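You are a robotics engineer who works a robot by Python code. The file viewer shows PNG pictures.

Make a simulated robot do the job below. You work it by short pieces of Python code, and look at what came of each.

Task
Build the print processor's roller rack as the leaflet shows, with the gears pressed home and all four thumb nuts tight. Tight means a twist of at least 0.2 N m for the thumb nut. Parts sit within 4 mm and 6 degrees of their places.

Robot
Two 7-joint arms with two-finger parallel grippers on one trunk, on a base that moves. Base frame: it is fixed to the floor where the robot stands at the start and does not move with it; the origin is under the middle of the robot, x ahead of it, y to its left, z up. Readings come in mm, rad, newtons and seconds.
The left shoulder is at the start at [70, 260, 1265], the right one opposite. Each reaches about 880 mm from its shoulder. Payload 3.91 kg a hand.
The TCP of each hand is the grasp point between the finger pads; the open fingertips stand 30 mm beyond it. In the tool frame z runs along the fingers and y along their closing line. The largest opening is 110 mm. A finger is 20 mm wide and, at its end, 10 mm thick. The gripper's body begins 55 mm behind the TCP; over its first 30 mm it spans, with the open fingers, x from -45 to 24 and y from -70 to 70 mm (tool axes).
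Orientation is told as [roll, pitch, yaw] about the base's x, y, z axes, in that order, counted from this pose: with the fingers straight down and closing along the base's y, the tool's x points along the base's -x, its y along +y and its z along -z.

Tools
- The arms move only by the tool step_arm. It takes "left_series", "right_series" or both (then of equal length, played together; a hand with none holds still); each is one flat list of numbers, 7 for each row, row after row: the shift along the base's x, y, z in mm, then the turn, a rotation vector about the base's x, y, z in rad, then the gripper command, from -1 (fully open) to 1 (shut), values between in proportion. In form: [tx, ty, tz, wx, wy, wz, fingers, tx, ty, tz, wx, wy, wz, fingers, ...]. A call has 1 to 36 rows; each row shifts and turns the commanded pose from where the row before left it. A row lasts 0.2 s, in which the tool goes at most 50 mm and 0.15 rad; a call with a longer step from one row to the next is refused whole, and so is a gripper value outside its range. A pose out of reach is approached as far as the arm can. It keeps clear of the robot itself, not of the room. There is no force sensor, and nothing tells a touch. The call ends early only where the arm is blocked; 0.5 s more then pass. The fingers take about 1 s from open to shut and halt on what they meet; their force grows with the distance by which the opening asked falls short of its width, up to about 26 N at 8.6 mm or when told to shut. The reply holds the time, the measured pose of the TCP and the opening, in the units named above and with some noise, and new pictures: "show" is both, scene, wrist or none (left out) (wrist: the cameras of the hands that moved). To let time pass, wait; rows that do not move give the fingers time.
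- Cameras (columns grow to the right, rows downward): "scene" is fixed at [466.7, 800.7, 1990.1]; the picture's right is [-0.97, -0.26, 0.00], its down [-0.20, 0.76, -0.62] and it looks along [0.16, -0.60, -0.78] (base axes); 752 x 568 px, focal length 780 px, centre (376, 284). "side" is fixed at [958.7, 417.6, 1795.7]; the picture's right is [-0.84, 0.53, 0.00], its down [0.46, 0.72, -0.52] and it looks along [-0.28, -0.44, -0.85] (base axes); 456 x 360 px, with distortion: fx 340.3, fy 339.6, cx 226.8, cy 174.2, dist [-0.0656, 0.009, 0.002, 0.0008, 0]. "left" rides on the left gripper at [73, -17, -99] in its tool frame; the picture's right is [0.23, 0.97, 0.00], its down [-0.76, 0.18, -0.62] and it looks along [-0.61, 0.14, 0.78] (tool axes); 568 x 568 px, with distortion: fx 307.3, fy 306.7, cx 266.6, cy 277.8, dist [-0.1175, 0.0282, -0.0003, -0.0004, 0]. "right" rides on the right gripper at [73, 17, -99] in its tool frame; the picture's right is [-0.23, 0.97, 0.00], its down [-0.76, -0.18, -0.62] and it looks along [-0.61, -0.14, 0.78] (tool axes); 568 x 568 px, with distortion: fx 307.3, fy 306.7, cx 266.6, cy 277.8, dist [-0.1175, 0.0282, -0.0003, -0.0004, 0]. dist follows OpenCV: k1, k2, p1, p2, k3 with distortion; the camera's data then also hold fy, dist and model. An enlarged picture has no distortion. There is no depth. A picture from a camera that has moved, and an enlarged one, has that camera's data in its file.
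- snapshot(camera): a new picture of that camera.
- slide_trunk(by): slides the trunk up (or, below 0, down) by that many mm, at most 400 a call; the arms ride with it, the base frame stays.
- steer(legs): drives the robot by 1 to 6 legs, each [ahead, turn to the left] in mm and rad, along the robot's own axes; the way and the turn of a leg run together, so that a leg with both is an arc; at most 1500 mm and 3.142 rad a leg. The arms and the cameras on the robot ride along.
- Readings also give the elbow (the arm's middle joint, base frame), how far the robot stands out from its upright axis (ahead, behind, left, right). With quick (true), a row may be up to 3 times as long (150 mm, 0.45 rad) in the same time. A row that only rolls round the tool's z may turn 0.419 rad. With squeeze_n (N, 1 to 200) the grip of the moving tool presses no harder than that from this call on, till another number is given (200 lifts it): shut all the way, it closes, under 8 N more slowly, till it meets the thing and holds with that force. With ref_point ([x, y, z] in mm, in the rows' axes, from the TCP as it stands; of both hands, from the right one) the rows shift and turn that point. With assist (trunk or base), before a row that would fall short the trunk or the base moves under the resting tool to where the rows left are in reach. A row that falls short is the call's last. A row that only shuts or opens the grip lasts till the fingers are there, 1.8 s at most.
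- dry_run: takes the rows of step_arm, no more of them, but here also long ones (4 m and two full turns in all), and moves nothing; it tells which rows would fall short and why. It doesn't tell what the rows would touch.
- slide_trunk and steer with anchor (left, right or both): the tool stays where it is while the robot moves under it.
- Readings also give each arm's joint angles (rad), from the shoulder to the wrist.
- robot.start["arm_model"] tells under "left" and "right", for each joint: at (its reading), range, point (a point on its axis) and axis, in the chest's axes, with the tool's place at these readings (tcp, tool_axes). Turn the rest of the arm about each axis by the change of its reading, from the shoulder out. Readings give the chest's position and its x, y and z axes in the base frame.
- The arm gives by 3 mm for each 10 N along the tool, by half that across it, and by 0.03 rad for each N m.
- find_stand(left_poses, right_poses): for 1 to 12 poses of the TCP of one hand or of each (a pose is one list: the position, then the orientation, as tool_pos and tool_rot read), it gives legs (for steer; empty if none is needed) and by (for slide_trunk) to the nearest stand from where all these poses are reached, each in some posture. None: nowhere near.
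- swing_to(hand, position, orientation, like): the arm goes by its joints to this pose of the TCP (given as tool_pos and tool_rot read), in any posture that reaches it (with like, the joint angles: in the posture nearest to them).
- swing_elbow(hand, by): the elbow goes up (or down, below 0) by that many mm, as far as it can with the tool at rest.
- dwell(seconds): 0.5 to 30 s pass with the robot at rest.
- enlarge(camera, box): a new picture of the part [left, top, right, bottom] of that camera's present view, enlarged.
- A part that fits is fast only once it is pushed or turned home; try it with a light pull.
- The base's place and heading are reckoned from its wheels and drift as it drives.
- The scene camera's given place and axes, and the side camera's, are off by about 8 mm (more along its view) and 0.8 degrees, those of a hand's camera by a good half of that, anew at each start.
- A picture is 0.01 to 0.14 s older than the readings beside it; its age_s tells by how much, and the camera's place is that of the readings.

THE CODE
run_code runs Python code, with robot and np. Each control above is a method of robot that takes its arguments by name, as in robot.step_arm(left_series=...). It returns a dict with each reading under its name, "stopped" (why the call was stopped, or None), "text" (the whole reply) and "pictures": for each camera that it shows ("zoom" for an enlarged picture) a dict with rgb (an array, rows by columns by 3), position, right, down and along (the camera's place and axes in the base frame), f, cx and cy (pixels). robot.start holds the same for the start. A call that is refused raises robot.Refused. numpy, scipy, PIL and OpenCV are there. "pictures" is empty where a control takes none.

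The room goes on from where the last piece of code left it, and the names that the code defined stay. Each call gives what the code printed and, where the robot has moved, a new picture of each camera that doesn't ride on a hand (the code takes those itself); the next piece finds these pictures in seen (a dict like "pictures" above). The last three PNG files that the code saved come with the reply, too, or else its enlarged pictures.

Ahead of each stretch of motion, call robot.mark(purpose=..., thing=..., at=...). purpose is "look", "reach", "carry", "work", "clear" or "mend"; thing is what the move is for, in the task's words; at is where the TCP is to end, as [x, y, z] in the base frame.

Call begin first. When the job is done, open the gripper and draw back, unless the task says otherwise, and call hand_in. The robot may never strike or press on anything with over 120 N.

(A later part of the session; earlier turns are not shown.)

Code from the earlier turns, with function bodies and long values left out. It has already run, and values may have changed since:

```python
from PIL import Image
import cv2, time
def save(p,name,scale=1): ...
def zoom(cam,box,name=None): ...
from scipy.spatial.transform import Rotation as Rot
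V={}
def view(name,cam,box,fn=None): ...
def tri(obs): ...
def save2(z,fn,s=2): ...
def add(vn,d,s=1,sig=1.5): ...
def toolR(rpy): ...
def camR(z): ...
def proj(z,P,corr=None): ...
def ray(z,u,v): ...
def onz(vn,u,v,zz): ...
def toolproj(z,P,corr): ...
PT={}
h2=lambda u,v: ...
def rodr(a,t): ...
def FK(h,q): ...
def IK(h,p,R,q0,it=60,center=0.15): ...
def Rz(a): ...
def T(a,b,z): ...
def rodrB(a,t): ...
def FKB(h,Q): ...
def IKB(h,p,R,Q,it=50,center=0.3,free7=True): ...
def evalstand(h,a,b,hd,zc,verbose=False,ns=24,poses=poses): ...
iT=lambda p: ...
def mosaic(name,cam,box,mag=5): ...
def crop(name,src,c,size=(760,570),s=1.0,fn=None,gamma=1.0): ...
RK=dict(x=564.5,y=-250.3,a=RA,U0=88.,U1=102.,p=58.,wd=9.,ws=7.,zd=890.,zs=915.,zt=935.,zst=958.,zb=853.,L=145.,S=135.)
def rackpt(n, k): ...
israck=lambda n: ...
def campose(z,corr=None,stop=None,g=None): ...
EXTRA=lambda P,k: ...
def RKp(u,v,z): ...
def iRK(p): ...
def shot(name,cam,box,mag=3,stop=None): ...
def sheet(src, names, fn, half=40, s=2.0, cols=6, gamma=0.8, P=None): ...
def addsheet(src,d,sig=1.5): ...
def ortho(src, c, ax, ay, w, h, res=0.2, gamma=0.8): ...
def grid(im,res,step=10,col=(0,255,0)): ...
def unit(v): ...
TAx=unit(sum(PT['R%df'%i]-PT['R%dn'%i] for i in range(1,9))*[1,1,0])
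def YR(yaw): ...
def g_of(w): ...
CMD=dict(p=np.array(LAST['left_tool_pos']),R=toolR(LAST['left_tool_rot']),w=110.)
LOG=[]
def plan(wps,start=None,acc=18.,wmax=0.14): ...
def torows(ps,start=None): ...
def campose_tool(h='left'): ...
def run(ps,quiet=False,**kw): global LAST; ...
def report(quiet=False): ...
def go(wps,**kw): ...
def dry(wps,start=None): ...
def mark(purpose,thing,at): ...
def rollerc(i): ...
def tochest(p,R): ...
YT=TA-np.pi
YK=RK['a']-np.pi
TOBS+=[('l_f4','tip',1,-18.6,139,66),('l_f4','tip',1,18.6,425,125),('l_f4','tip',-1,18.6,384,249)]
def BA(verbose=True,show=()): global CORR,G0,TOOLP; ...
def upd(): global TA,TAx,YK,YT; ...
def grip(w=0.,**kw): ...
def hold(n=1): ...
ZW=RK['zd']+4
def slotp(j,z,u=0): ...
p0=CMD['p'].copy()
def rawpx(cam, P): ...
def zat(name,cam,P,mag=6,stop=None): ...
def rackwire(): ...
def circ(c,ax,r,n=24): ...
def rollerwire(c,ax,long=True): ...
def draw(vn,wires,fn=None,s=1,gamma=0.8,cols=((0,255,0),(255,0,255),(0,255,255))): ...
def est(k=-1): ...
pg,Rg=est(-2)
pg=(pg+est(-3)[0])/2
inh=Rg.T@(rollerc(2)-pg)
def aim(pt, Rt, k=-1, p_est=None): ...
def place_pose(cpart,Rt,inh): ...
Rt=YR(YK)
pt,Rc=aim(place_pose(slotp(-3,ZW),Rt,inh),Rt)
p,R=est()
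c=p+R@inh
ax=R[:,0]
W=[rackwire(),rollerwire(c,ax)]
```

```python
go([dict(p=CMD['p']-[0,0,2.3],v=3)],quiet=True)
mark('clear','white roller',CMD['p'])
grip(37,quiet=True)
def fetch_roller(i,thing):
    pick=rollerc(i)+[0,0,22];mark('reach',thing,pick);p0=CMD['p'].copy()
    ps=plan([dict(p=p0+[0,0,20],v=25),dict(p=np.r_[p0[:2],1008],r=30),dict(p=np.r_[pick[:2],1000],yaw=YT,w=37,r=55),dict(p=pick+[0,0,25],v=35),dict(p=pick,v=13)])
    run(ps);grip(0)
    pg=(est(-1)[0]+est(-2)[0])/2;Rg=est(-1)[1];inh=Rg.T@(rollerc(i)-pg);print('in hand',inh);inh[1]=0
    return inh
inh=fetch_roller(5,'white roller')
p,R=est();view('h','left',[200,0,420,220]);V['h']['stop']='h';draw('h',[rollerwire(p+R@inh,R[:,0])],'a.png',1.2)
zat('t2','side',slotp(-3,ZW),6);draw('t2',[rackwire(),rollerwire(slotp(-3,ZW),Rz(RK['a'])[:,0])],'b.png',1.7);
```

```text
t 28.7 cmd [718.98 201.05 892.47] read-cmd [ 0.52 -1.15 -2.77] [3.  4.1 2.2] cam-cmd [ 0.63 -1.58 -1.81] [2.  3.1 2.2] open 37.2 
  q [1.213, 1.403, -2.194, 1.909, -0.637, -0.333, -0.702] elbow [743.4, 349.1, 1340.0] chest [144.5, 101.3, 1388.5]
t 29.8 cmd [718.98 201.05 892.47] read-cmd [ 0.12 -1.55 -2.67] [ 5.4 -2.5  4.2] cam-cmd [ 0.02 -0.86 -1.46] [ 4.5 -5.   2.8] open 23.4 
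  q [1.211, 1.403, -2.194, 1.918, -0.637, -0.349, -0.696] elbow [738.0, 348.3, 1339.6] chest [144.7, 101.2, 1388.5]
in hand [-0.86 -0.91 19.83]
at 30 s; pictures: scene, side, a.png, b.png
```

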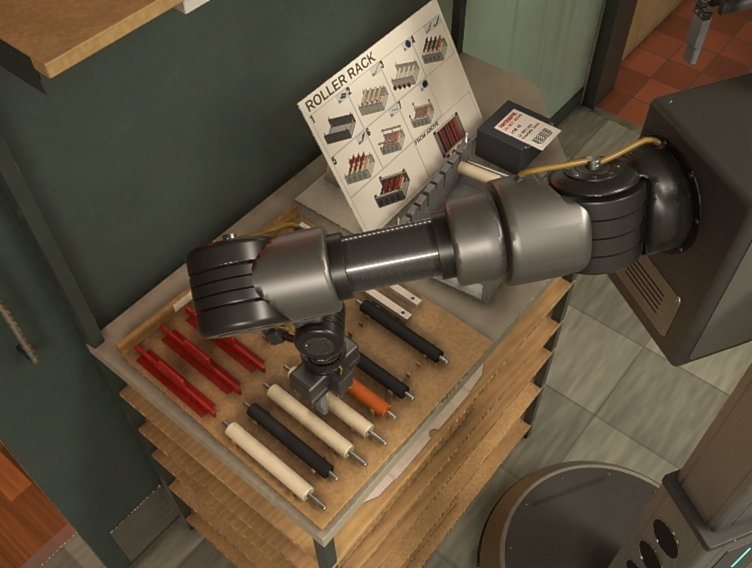

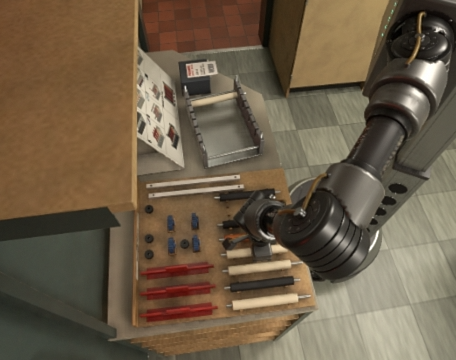

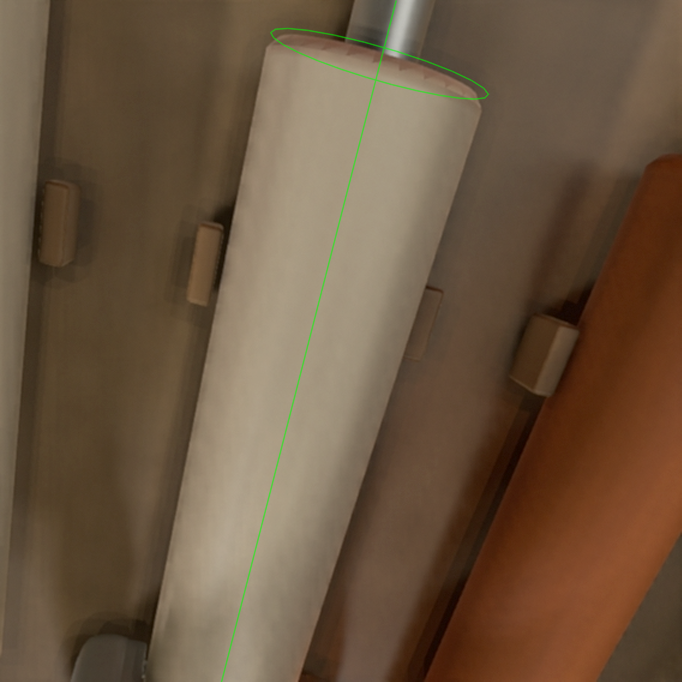

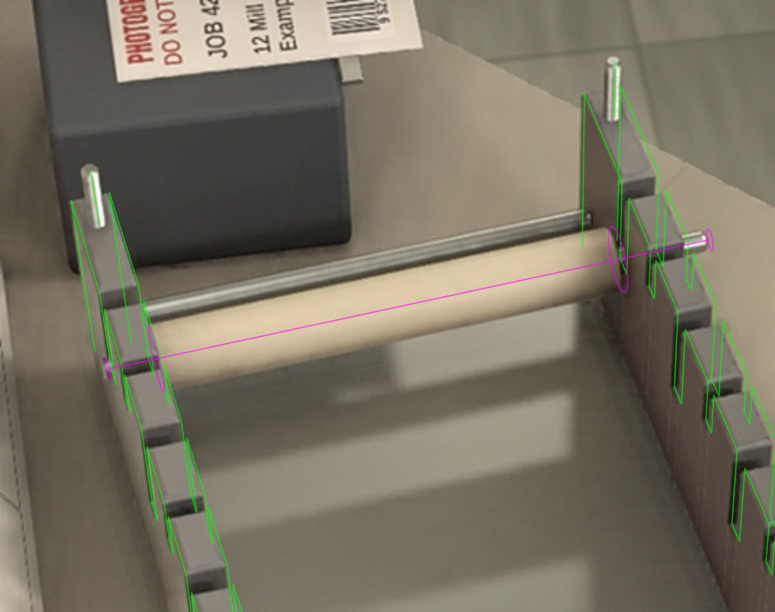

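```python
def carry_roller(j,inh,zfin,thing,zh=948):
    Rt=YR(YK);mark('carry',thing,place_pose(slotp(j,zfin),Rt,inh));p0=CMD['p'].copy();h=place_pose(slotp(j,zh),Rt,inh)
    go([dict(p=p0+[0,0,20],v=20),dict(p=np.r_[p0[:2],1010],r=45),dict(p=np.r_[h[:2],1010],yaw=YK,r=25),dict(p=h+[0,0,12],v=18),dict(p=h,v=7)])
def where(inh):
    p,R=est();c=p+R@inh;ax=R[:,0];print('in rack frame: centre',iRK(c),'far',iRK(c+ax*95),'near',iRK(c-ax*95));return c,ax
carry_roller(-1,inh,ZW,'white roller');where(inh)
LAST=robot.dwell(seconds=0.6);report();c,ax=where(inh)
zat('t2','side',c,6);draw('t2',[rackwire(),rollerwire(c,ax)],'b.png',2.2);
zat('t3','right',c-ax*95,6,'right2');draw('t3',[rackwire(),rollerwire(c,ax)],'c.png',1.2);
```

```text
t 34.1 cmd [ 556.   -276.87  967.83] read-cmd [ 1.3  -1.23 -1.33] [-2.6  1.8  1.2] cam-cmd [ 2.75 -0.41  0.4 ] [-2.9 -0.9  0.4] open 23.4 
  q [1.431, 0.187, -1.939, 1.333, -1.154, -0.044, 0.271] elbow [646.1, -82.8, 1329.7] chest [144.7, 99.7, 1394.1]
in rack frame: centre [  2.18 -33.27 947.54] far [ 97.18 -33.2  947.57] near [-92.82 -33.35 947.5 ]
t 34.7 cmd [ 556.   -276.87  967.83] read-cmd [ 1.3  -1.33 -0.93] [-2.6  1.8 -0.8] cam-cmd [ 2.87 -0.45  0.78] [-3.4 -1.1  0.3] open 23.4 
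  q [1.433, 0.188, -1.939, 1.335, -1.154, -0.045, 0.271] elbow [646.1, -82.8, 1329.7] chest [144.8, 99.6, 1394.1]
in rack frame: centre [  2.26 -33.32 947.93] far [ 97.26 -33.35 947.97] near [-92.74 -33.3  947.88]
at 35 s; pictures: scene, side, b.png, c.png
```

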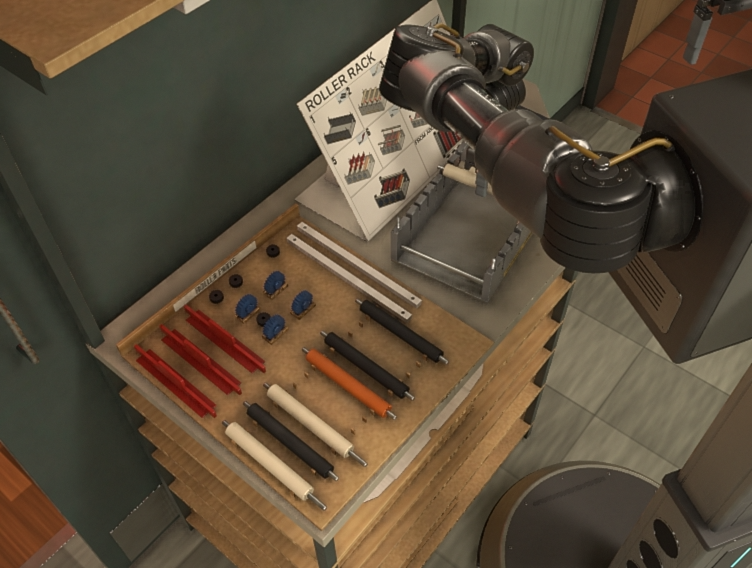

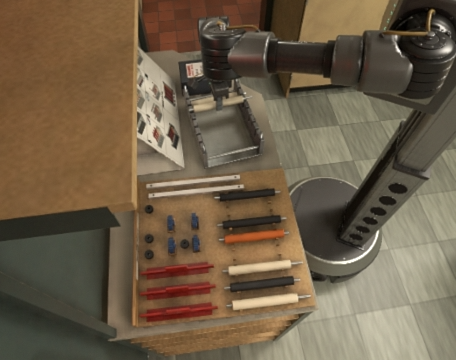

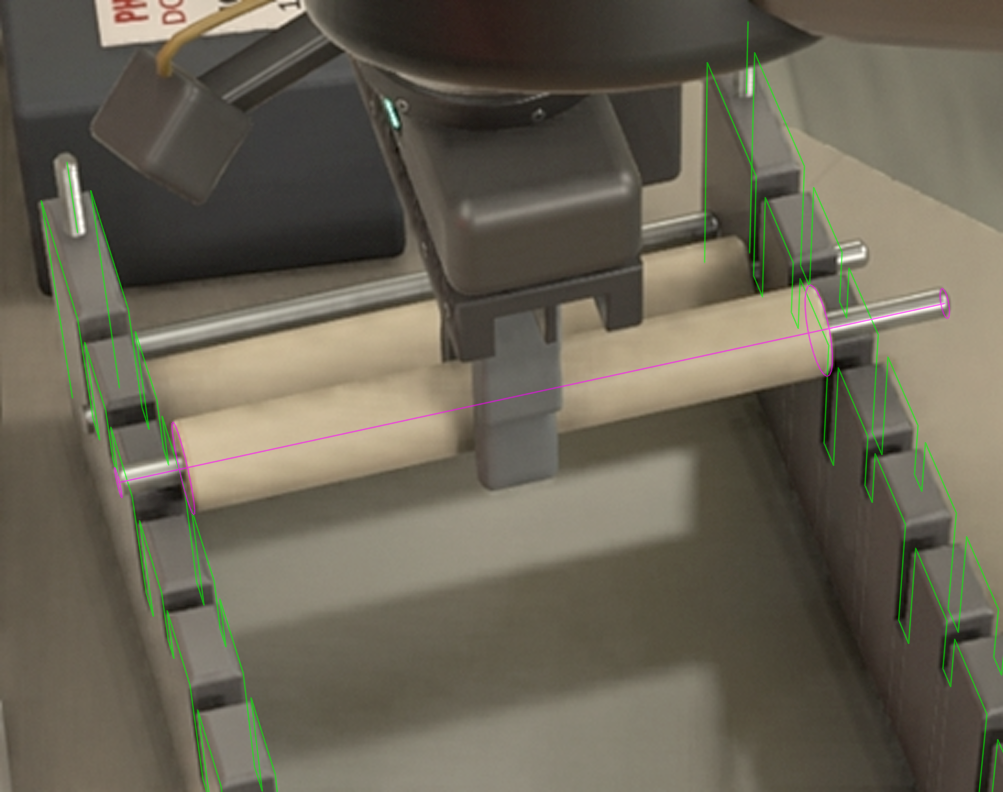

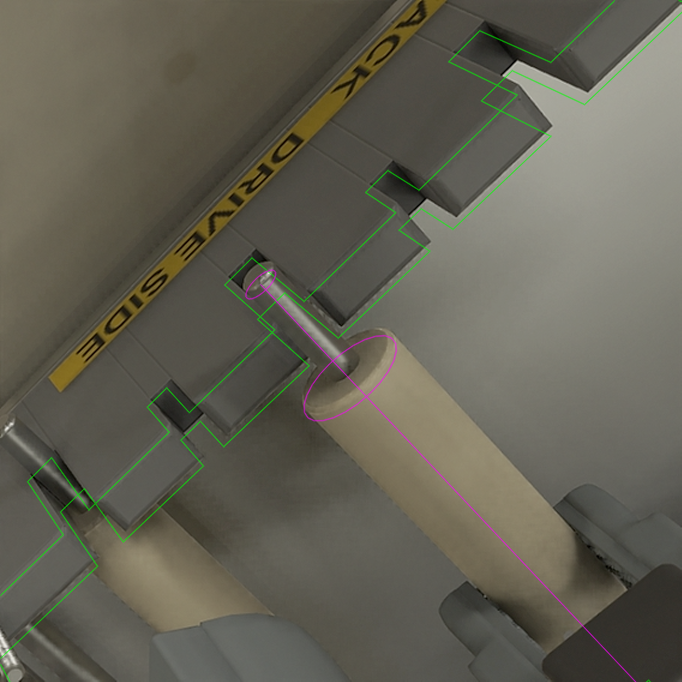

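```python
def lower(duv,dz,v1=7,v2=12,dR=None):
    d=Rz(RK['a'])@np.r_[duv,0];p0=CMD['p'].copy();k=dict(p=p0+d-[0,0,2],v=4)
    if dR is not None: k['R']=dR@CMD['R']
    w=[k]
    if dz>22: w+=[dict(p=p0+d-[0,0,14],v=v1),dict(p=p0+d-[0,0,dz-5],v=v2)]
    else: w+=[dict(p=p0+d-[0,0,dz-3],v=v1)]
    go(w+[dict(p=p0+d-[0,0,dz],v=5)])
lower([-1.3,0.3],947.9-ZW);c,ax=where(inh)
zat('t2','side',c,6);draw('t2',[rackwire(),rollerwire(slotp(-1,ZW),ax)],'b.png',1.7);
```

```text
t 36.2 cmd [ 554.83 -276.23  923.93] read-cmd [ 1.17 -0.07  1.07] [-3.2 -0.2  1.2] cam-cmd [1.99 0.   1.74] [-4.7 -1.5  0. ] open 23.4 
  q [1.354, 0.159, -1.969, 1.243, -1.093, -0.07, 0.216] elbow [634.8, -84.7, 1302.7] chest [145.0, 99.7, 1394.1]
in rack frame: centre [  0.26 -32.35 905.51] far [ 95.26 -32.29 905.69] near [-94.73 -32.4  905.33]
at 36 s; pictures: scene, side, b.png
```

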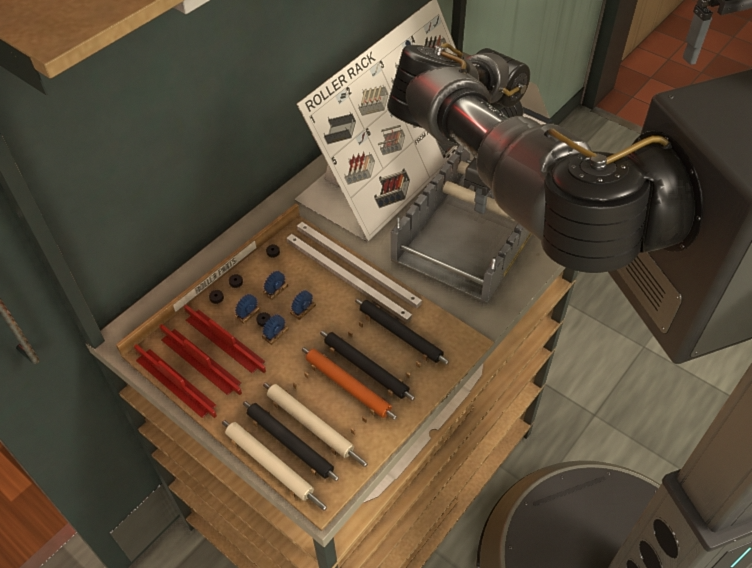

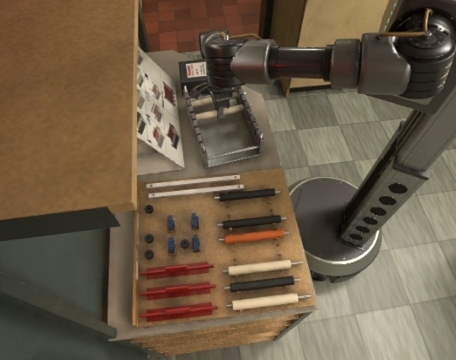

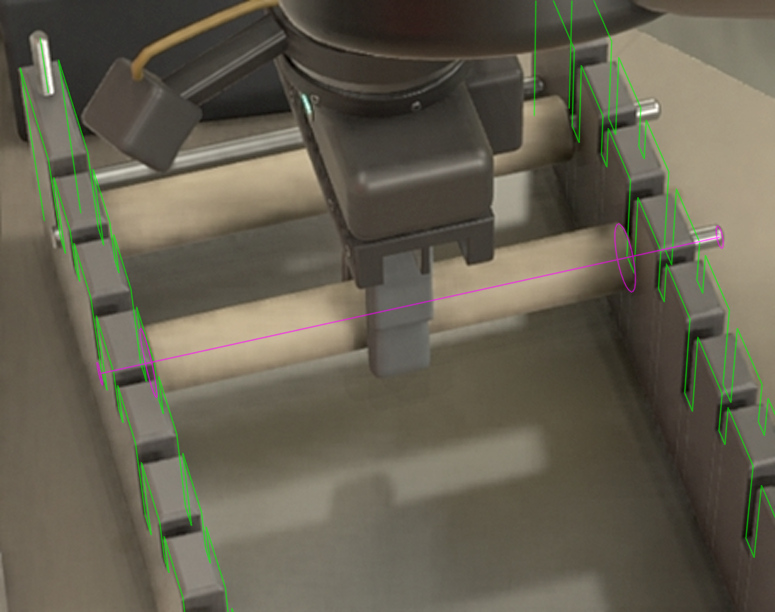

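```python
def fetch_roller(i,thing,zl=1008):
    pick=rollerc(i)+[0,0,21.5];mark('reach',thing,pick);p0=CMD['p'].copy()
    ps=plan([dict(p=p0+[0,0,20],v=25),dict(p=np.r_[p0[:2],zl],r=30),dict(p=np.r_[pick[:2],1000],yaw=YT,w=37,r=55),dict(p=pick+[0,0,25],v=35),dict(p=pick+[0,0,6],v=14),dict(p=pick,v=6)])
    run(ps);grip(0)
    pg=(est(-1)[0]+est(-2)[0])/2;Rg=est(-1)[1];inh=Rg.T@(rollerc(i)-pg);print('in hand',inh);inh[1]=0
    assert 21<LAST['left_opening']<25
    return inh
mark('clear','white roller',CMD['p']);grip(37,quiet=True)
inh=fetch_roller(6,'white roller')
carry_roller(1,inh,ZW,'white roller',950);c,ax=where(inh)
zat('t2','side',c,6);draw('t2',[rackwire(),rollerwire(c,ax)],'b.png',2.2);
zat('t1','scene',c,5);draw('t1',[rackwire(),rollerwire(c,ax)],'c.png',1.2);
```

```text
t 41.5 cmd [738.5  242.4  891.96] read-cmd [ 0.7  -1.    0.54] [1.8 1.4 4.2] cam-cmd [ 0.74 -0.2   0.14] [ 1.6 -0.3  2.8] open 37.3 
  q [1.222, 1.485, -2.234, 1.85, -0.583, -0.265, -0.824] elbow [729.2, 373.4, 1353.3] chest [145.2, 100.9, 1390.3]
t 42.5 cmd [738.5  242.4  891.96] read-cmd [0.   0.2  0.94] [2.7 1.  4.2] cam-cmd [ 1.27 -0.55  1.89] [ 1.3 -0.9  4.5] open 23.4 
  q [1.222, 1.485, -2.234, 1.85, -0.585, -0.265, -0.824] elbow [729.2, 373.4, 1353.3] chest [144.8, 101.4, 1390.3]
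in hand [-0.76 -0.03 22.38]
t 46.6 cmd [ 573.61 -213.33  972.38] read-cmd [0.29 0.63 1.02] [ 3.7  2.1 -3.8] cam-cmd [ 0.9  -0.57  0.81] [ 2.5 -0.3 -1.6] open 23.4 
  q [1.435, 0.367, -1.906, 1.614, -1.196, -0.14, 0.346] elbow [693.7, -33.3, 1329.4] chest [144.6, 100.0, 1387.5]
in rack frame: centre [  0.53  33.22 950.92] far [ 95.53  32.96 950.76] near [-94.47  33.47 951.08]
at 47 s; pictures: scene, side, b.png, c.png
```

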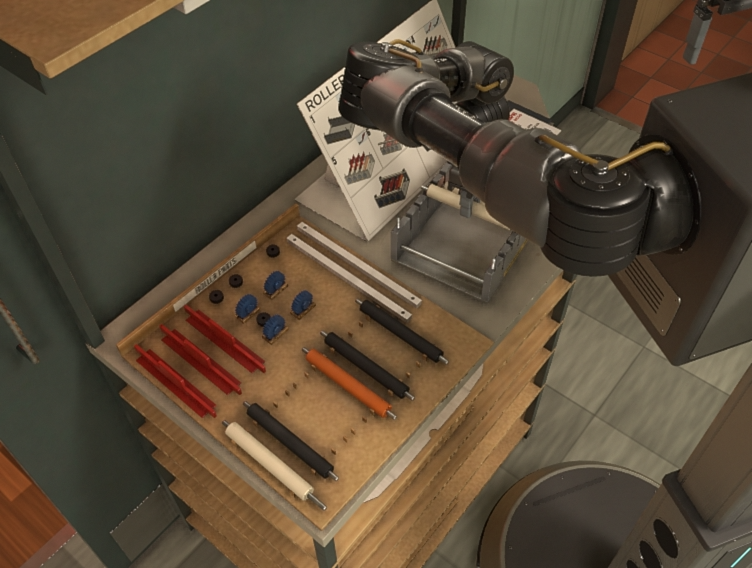

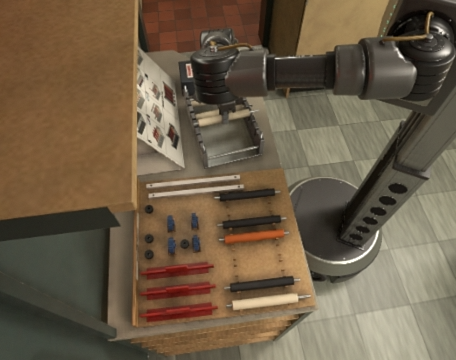

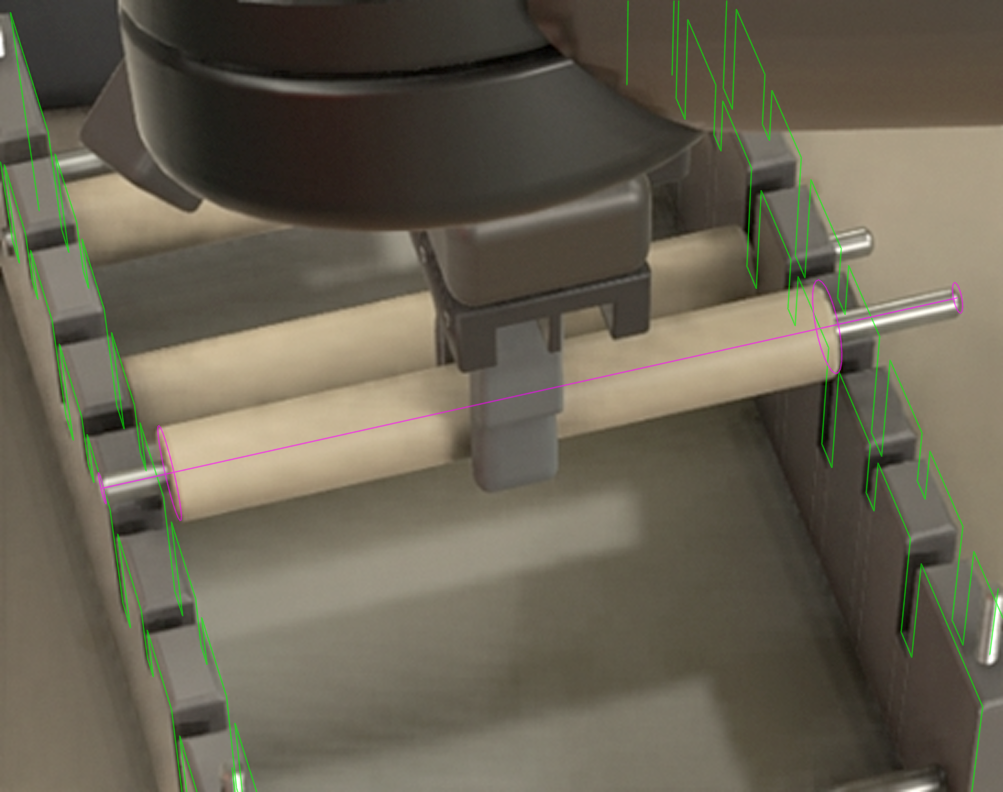

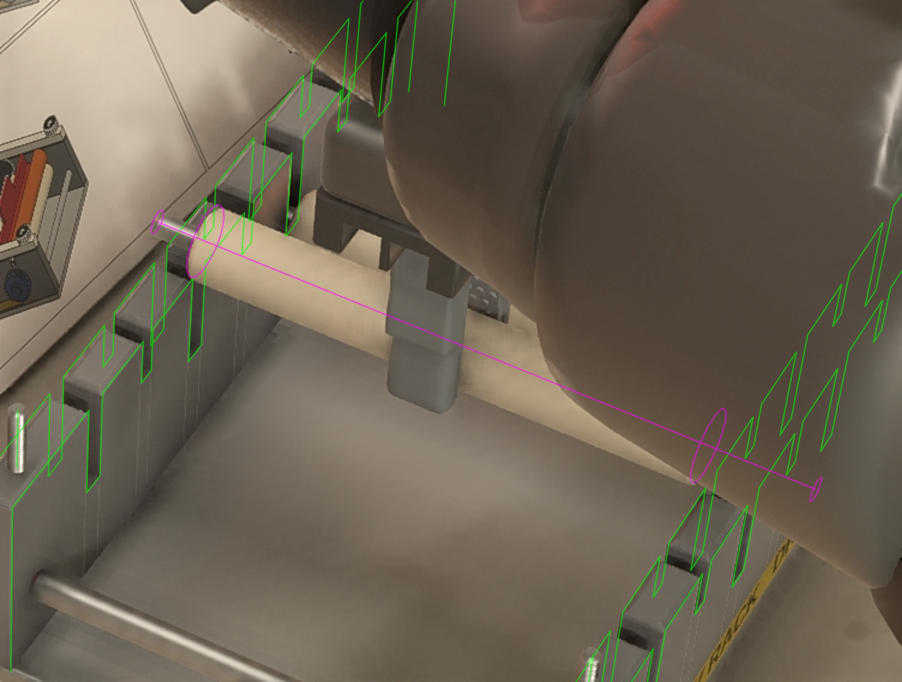

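```python
lower([-0.3,-0.4],950.9-ZW+0.3);c,ax=where(inh)
zat('t2','side',c,6);draw('t2',[rackwire(),rollerwire(slotp(1,ZW),ax)],'b.png',1.7);
```

```text
t 48.1 cmd [ 573.21 -213.63  925.19] read-cmd [0.39 0.93 1.71] [ 5.1 -0.4 -1.8] cam-cmd [ 0.26 -0.66  2.16] [ 4.8 -1.  -1.3] open 23.4 
  q [1.351, 0.337, -1.932, 1.506, -1.129, -0.176, 0.276] elbow [681.1, -39.5, 1296.8] chest [144.2, 99.9, 1387.2]
in rack frame: centre [ -0.04  32.9  904.74] far [ 94.96  32.75 904.68] near [-95.04  33.05 904.81]
at 48 s; pictures: scene, side, b.png
```

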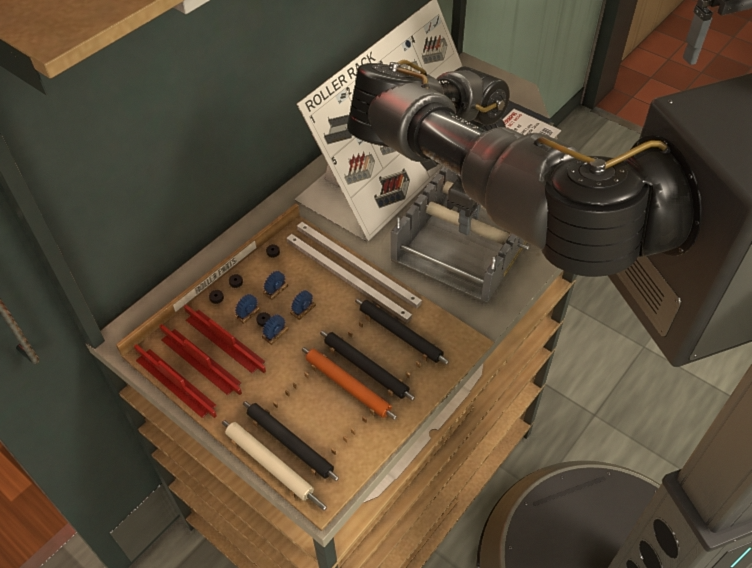

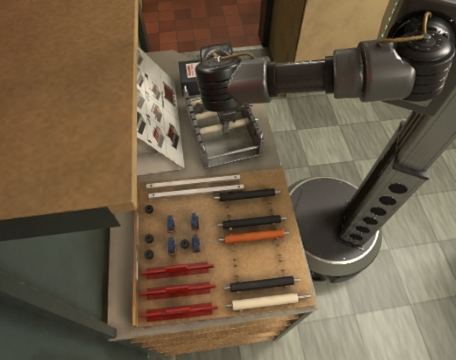

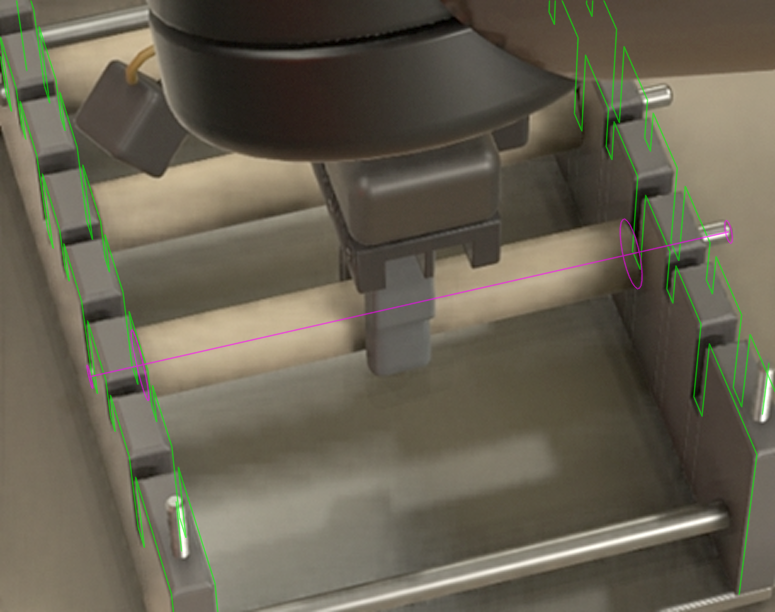

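```python
mark('clear','white roller',CMD['p']);grip(37,quiet=True)
inh=fetch_roller(8,'white roller')
shot('M_si2','side',[135,190,225,325],6);shot('M_r3','right',[340,40,568,240],6,'right3')
carry_roller(3,inh,ZW,'white roller',950);c,ax=where(inh)
zat('t2','side',c,6);draw('t2',[rackwire(),rollerwire(c,ax)],'b.png',2.2);
zat('t1','scene',c,5);draw('t1',[rackwire(),rollerwire(c,ax)],'c.png',1.2);
```

```text
t 53.7 cmd [777.17 325.75 891.99] read-cmd [-1.37  0.05  0.91] [-4.5 -0.1  2.2] cam-cmd [-0.12  0.4   0.14] [-3.8 -1.5  3.1] open 37.2 
  q [1.264, 1.599, -2.344, 1.669, -0.489, -0.077, -1.037] elbow [707.9, 411.5, 1365.6] chest [144.8, 100.2, 1389.8]
t 54.5 cmd [777.17 325.75 891.99] read-cmd [-0.67 -0.05  1.71] [-4.5 -0.1  2.2] cam-cmd [-0.48 -0.65 -0.16] [-2.6 -1.8  2.6] open 23.4 
  q [1.265, 1.602, -2.34, 1.67, -0.494, -0.077, -1.04] elbow [707.2, 413.3, 1365.9] chest [144.6, 100.5, 1389.8]
in hand [ 0.52 -0.4  22.15]
t 58.8 cmd [ 590.07 -149.47  972.15] read-cmd [-0.27  0.17  2.55] [-1.5 -1.7 -3.8] cam-cmd [-0.86 -1.16  2.9 ] [-0.7 -3.3 -4.1] open 23.4 
  q [1.424, 0.527, -1.911, 1.831, -1.199, -0.23, 0.386] elbow [727.1, 17.0, 1332.2] chest [144.6, 100.2, 1389.3]
in rack frame: centre [ -0.35  98.26 952.73] far [ 94.65  97.88 952.98] near [-95.35  98.64 952.47]
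at 59 s; pictures: scene, side, b.png, c.png
```

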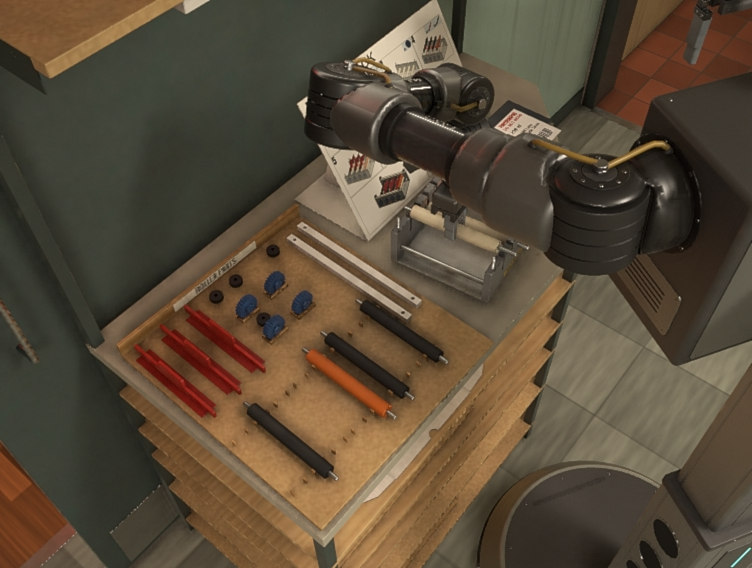

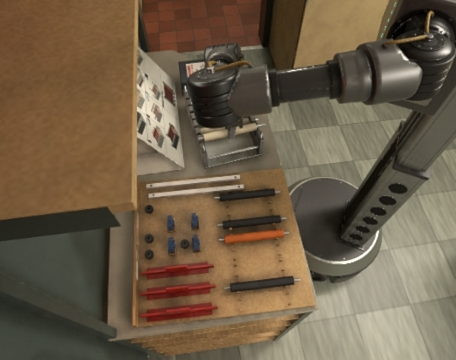

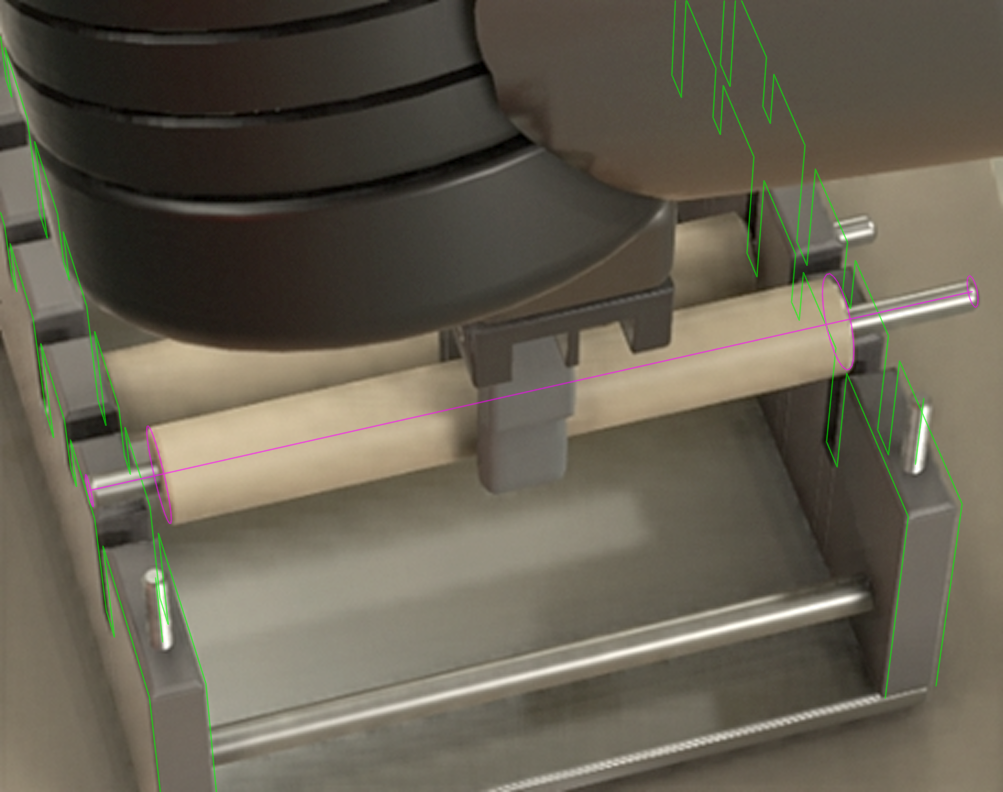

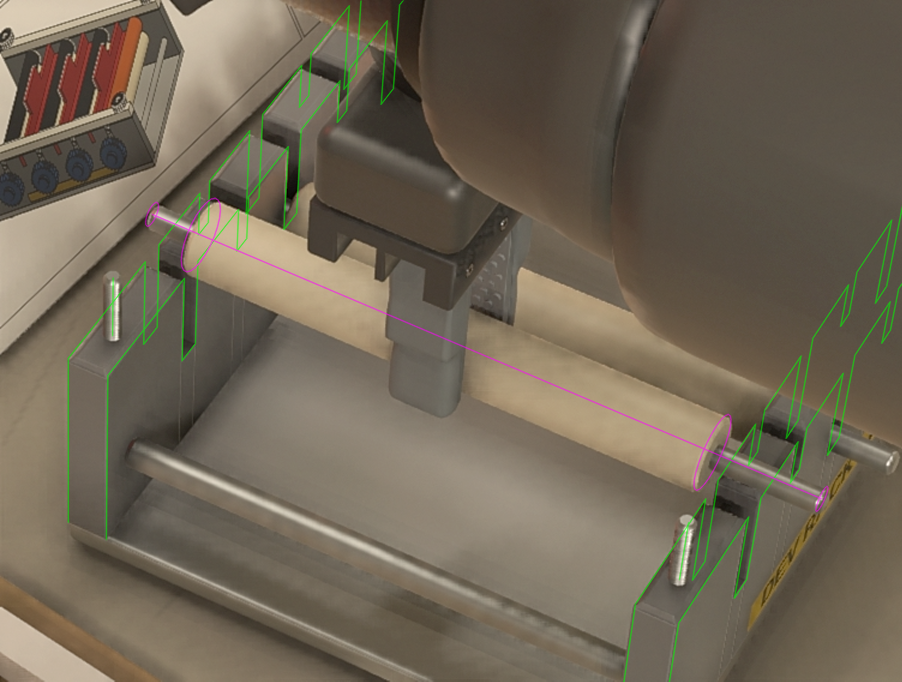

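```python
lower([0.2,0.5],952.7-ZW,dR=Rz(0.003));c,ax=where(inh)
zat('t1','scene',c,5);draw('t1',[rackwire(),rollerwire(slotp(3,ZW),ax)],'a.png',1.0);
GC={i+1:tri([('sc_t1',*a),('si_t1',*h2(*b))])[0] for i,(a,b) in enumerate([((356,344),(327,449)),((483,433),(522,428)),((230,451),(333,636)),((356,546),(536,612))])}
print({k:iT(v) for k,v in GC.items()})
ey=np.cross([0,0,1],TAx)
shot('M_sc2','scene',[200,235,330,355],6)
ims=[np.hstack([grid(ortho('M_sc2',GC[i]+TAx*5,-ey,[0,0,-1],60,60,0.2),0.2) for i in(1,2,3,4)])]
row=[]
for i in(1,2,3,4):
    src='M_si0';vd=unit(GC[i]-campose(V[src])[1]);ay=unit(np.cross(TAx,vd));row.append(grid(ortho(src,GC[i],TAx,ay,60,60,0.2),0.2))
ims.append(np.hstack(row));Image.fromarray(np.vstack(ims)).save('b.png')
```

```text
t 60.3 cmd [ 590.4  -149.04  923.46] read-cmd [1.9  0.04 4.74] [ 0.7 -1.2 -1.8] cam-cmd [ 0.82 -0.92  4.24] [-0.9 -2.6 -0.2] open 23.4 
  q [1.33, 0.506, -1.934, 1.717, -1.124, -0.278, 0.297] elbow [718.6, 17.3, 1295.5] chest [144.3, 100.7, 1389.4]
in rack frame: centre [  1.67  99.35 905.8 ] far [ 96.67  99.54 905.98] near [-93.33  99.17 905.62]
{1: array([794.3, 375.3, 879.6]), 2: array([724.4, 375.1, 879.8]), 3: array([794.6, 444.7, 878.6]), 4: array([724.3, 444.8, 879.2])}
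at 60 s; pictures: scene, side, a.png, b.png
```

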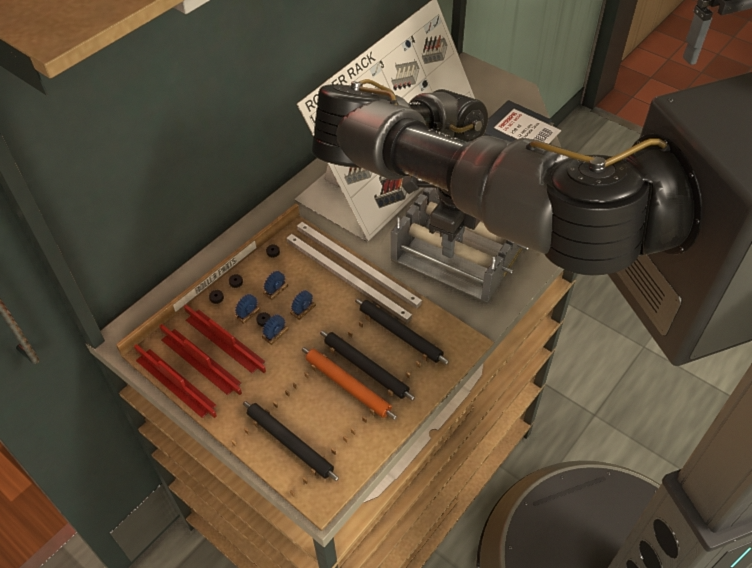

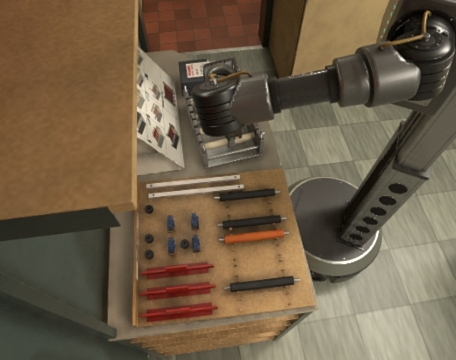

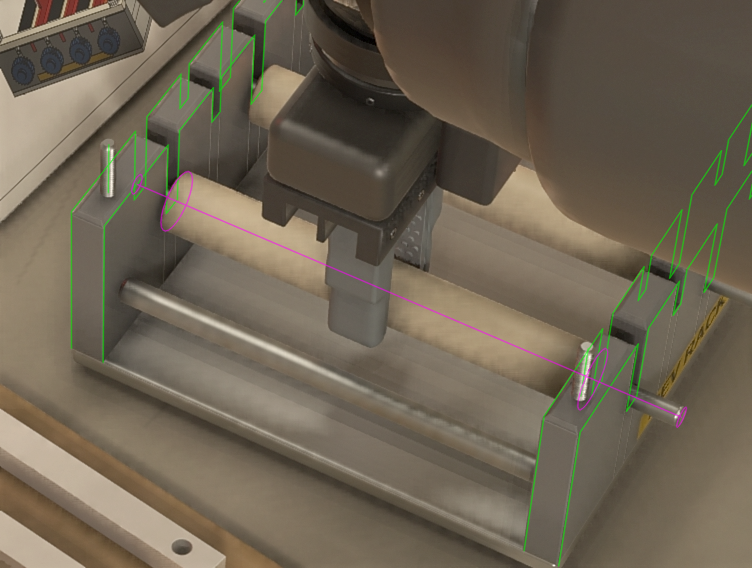

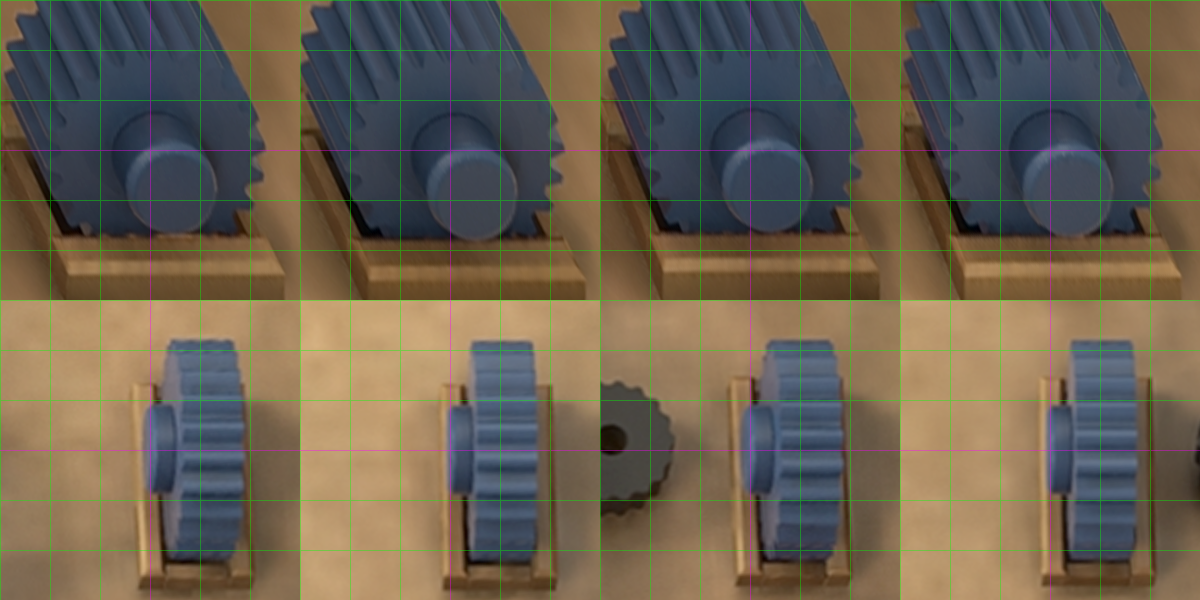

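```python
mark('clear','white roller',CMD['p']);grip(37,quiet=True)
GI={1:T(810.4,375.2,880.5),2:T(740.4,375.2,880.5),3:T(810.4,444.8,880.5),4:T(740.4,444.8,880.5)}  # centre of the bore-side face
def gearpick(i): return GI[i]-TAx*10+[0,0,20]
pick=gearpick(2);mark('reach','gear',pick);p0=CMD['p'].copy()
go([dict(p=p0+[0,0,25],v=25),dict(p=np.r_[p0[:2],1008],r=30),dict(p=np.r_[pick[:2],1000],yaw=YT,w=56,r=40),dict(p=pick+[0,0,45],v=25)])
shot('M_l4','left',[60,0,520,330],4,'left4')
crop('c6','M_l4',GI[2],(1200,1000),1.0,'a.png',0.7)
shot('M_sc3','scene',[380,130,570,310],6);shot('M_r4','right',[335,40,568,240],6,'right4');shot('M_si3','side',[175,70,275,175],6)
crop('c7','M_r4',slotp(0,ZW,-110),(1000,900),1.0,'b.png',0.8);
```

```text
t 64.2 cmd [820.61  29.32 945.5 ] read-cmd [-0.51 -1.62  1.7 ] [ 1.4 -4.   1.2] cam-cmd [ 0.62 -2.    2.05] [ 3.6 -4.2  2.6] open 55.7 
  q [1.436, 1.063, -2.054, 1.545, -0.97, -0.054, -0.574] elbow [770.5, 213.4, 1349.2] chest [144.3, 100.4, 1389.5]
at 64 s; pictures: scene, side, a.png, b.png
```

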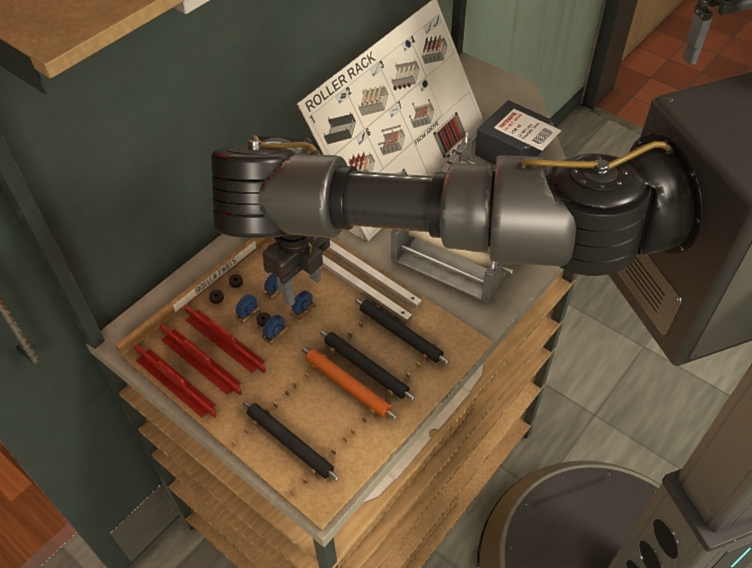

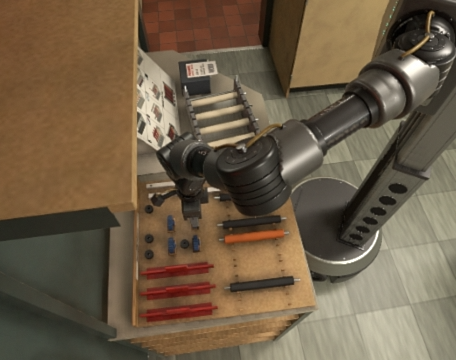

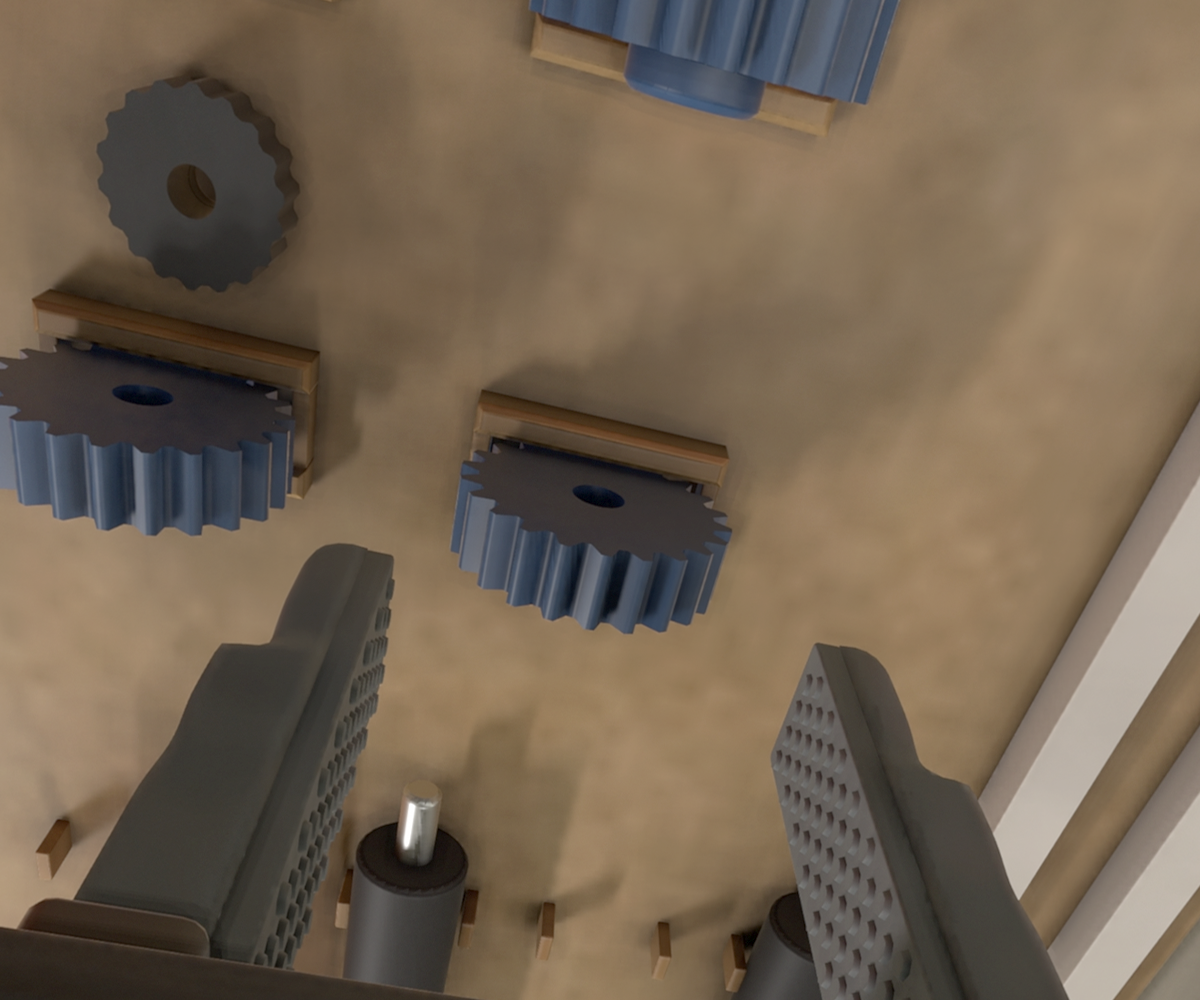

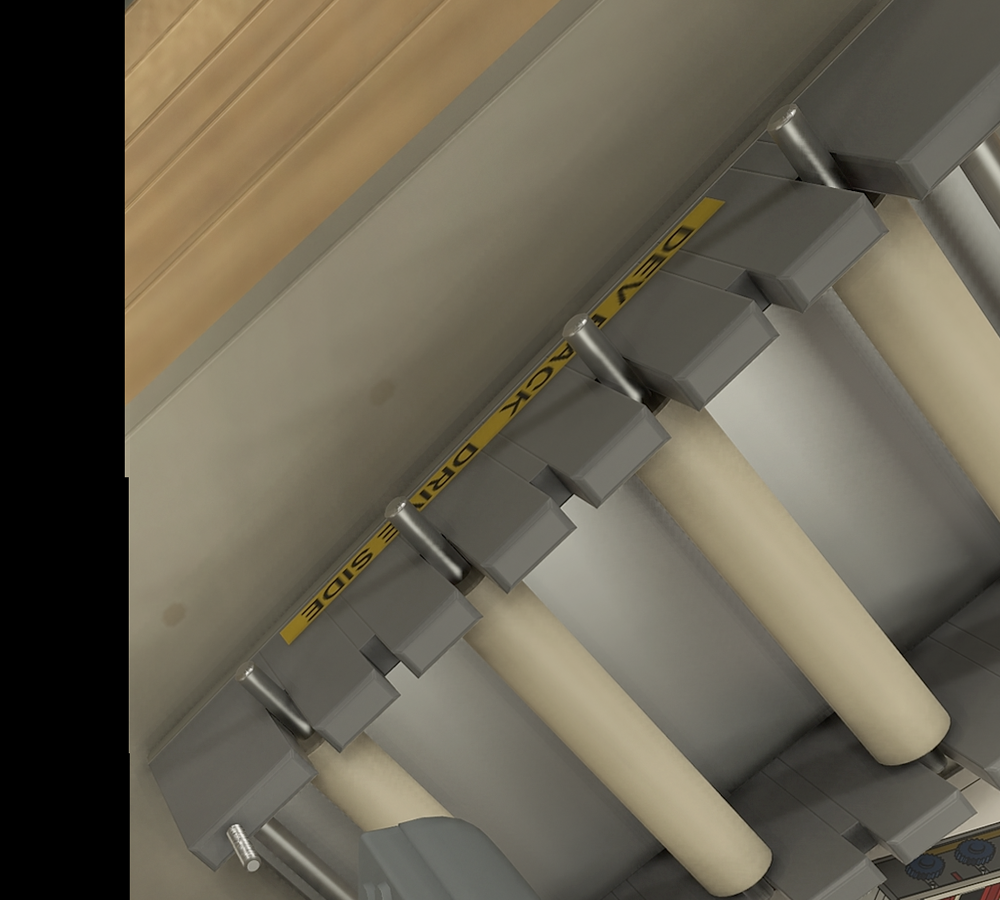

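```python
add('c6',dict(N4=(192,191),R3f=(421,797)),sig=2)
TOBS+=[('c6','tip',1,-27.9,394,553),('c6','tip',1,27.9,817,643),('c6','tip',-1,27.9,772,757)]
for j in(-3,-1,1,3): PT['W%d'%j]=slotp(j,ZW,-121)
Wn=['W-3','W-1','W1','W3']
sheet('M_r4',Wn+['Snr','Snl','Sfl','Kno-2-','Kno-2+','Kno0-','Kno0+','Kno2-','Kno2+','Cnor','Cnol','Kfi0-','Kfi0+','Kfi2+'],'a.png',half=40,s=2.5)
sheet('M_sc3',Wn+['Snl','Snlb','Snr','Cnol','Cnil'],'b.png',half=40,s=2.5)
sheet('M_si3',Wn+['Snl','Snr'],'c.png',half=25,s=4)
```

```text
M_r4 ['W-3', 'W-1', 'W1', 'W3', 'Snr', 'Snl', 'Sfl', 'Kno-2-', 'Kno-2+', 'Kno0-', 'Kno0+', 'Kno2-', 'Kno2+', 'Cnor', 'Cnol', 'Kfi0-', 'Kfi0+', 'Kfi2+'] cell 200
M_sc3 ['W-3', 'W-1', 'W1', 'W3', 'Snl', 'Snlb', 'Snr', 'Cnol', 'Cnil'] cell 200
M_si3 ['W-3', 'W-1', 'W1', 'W3', 'Snl', 'Snr'] cell 200
at 64 s; pictures: a.png, b.png, c.png
```

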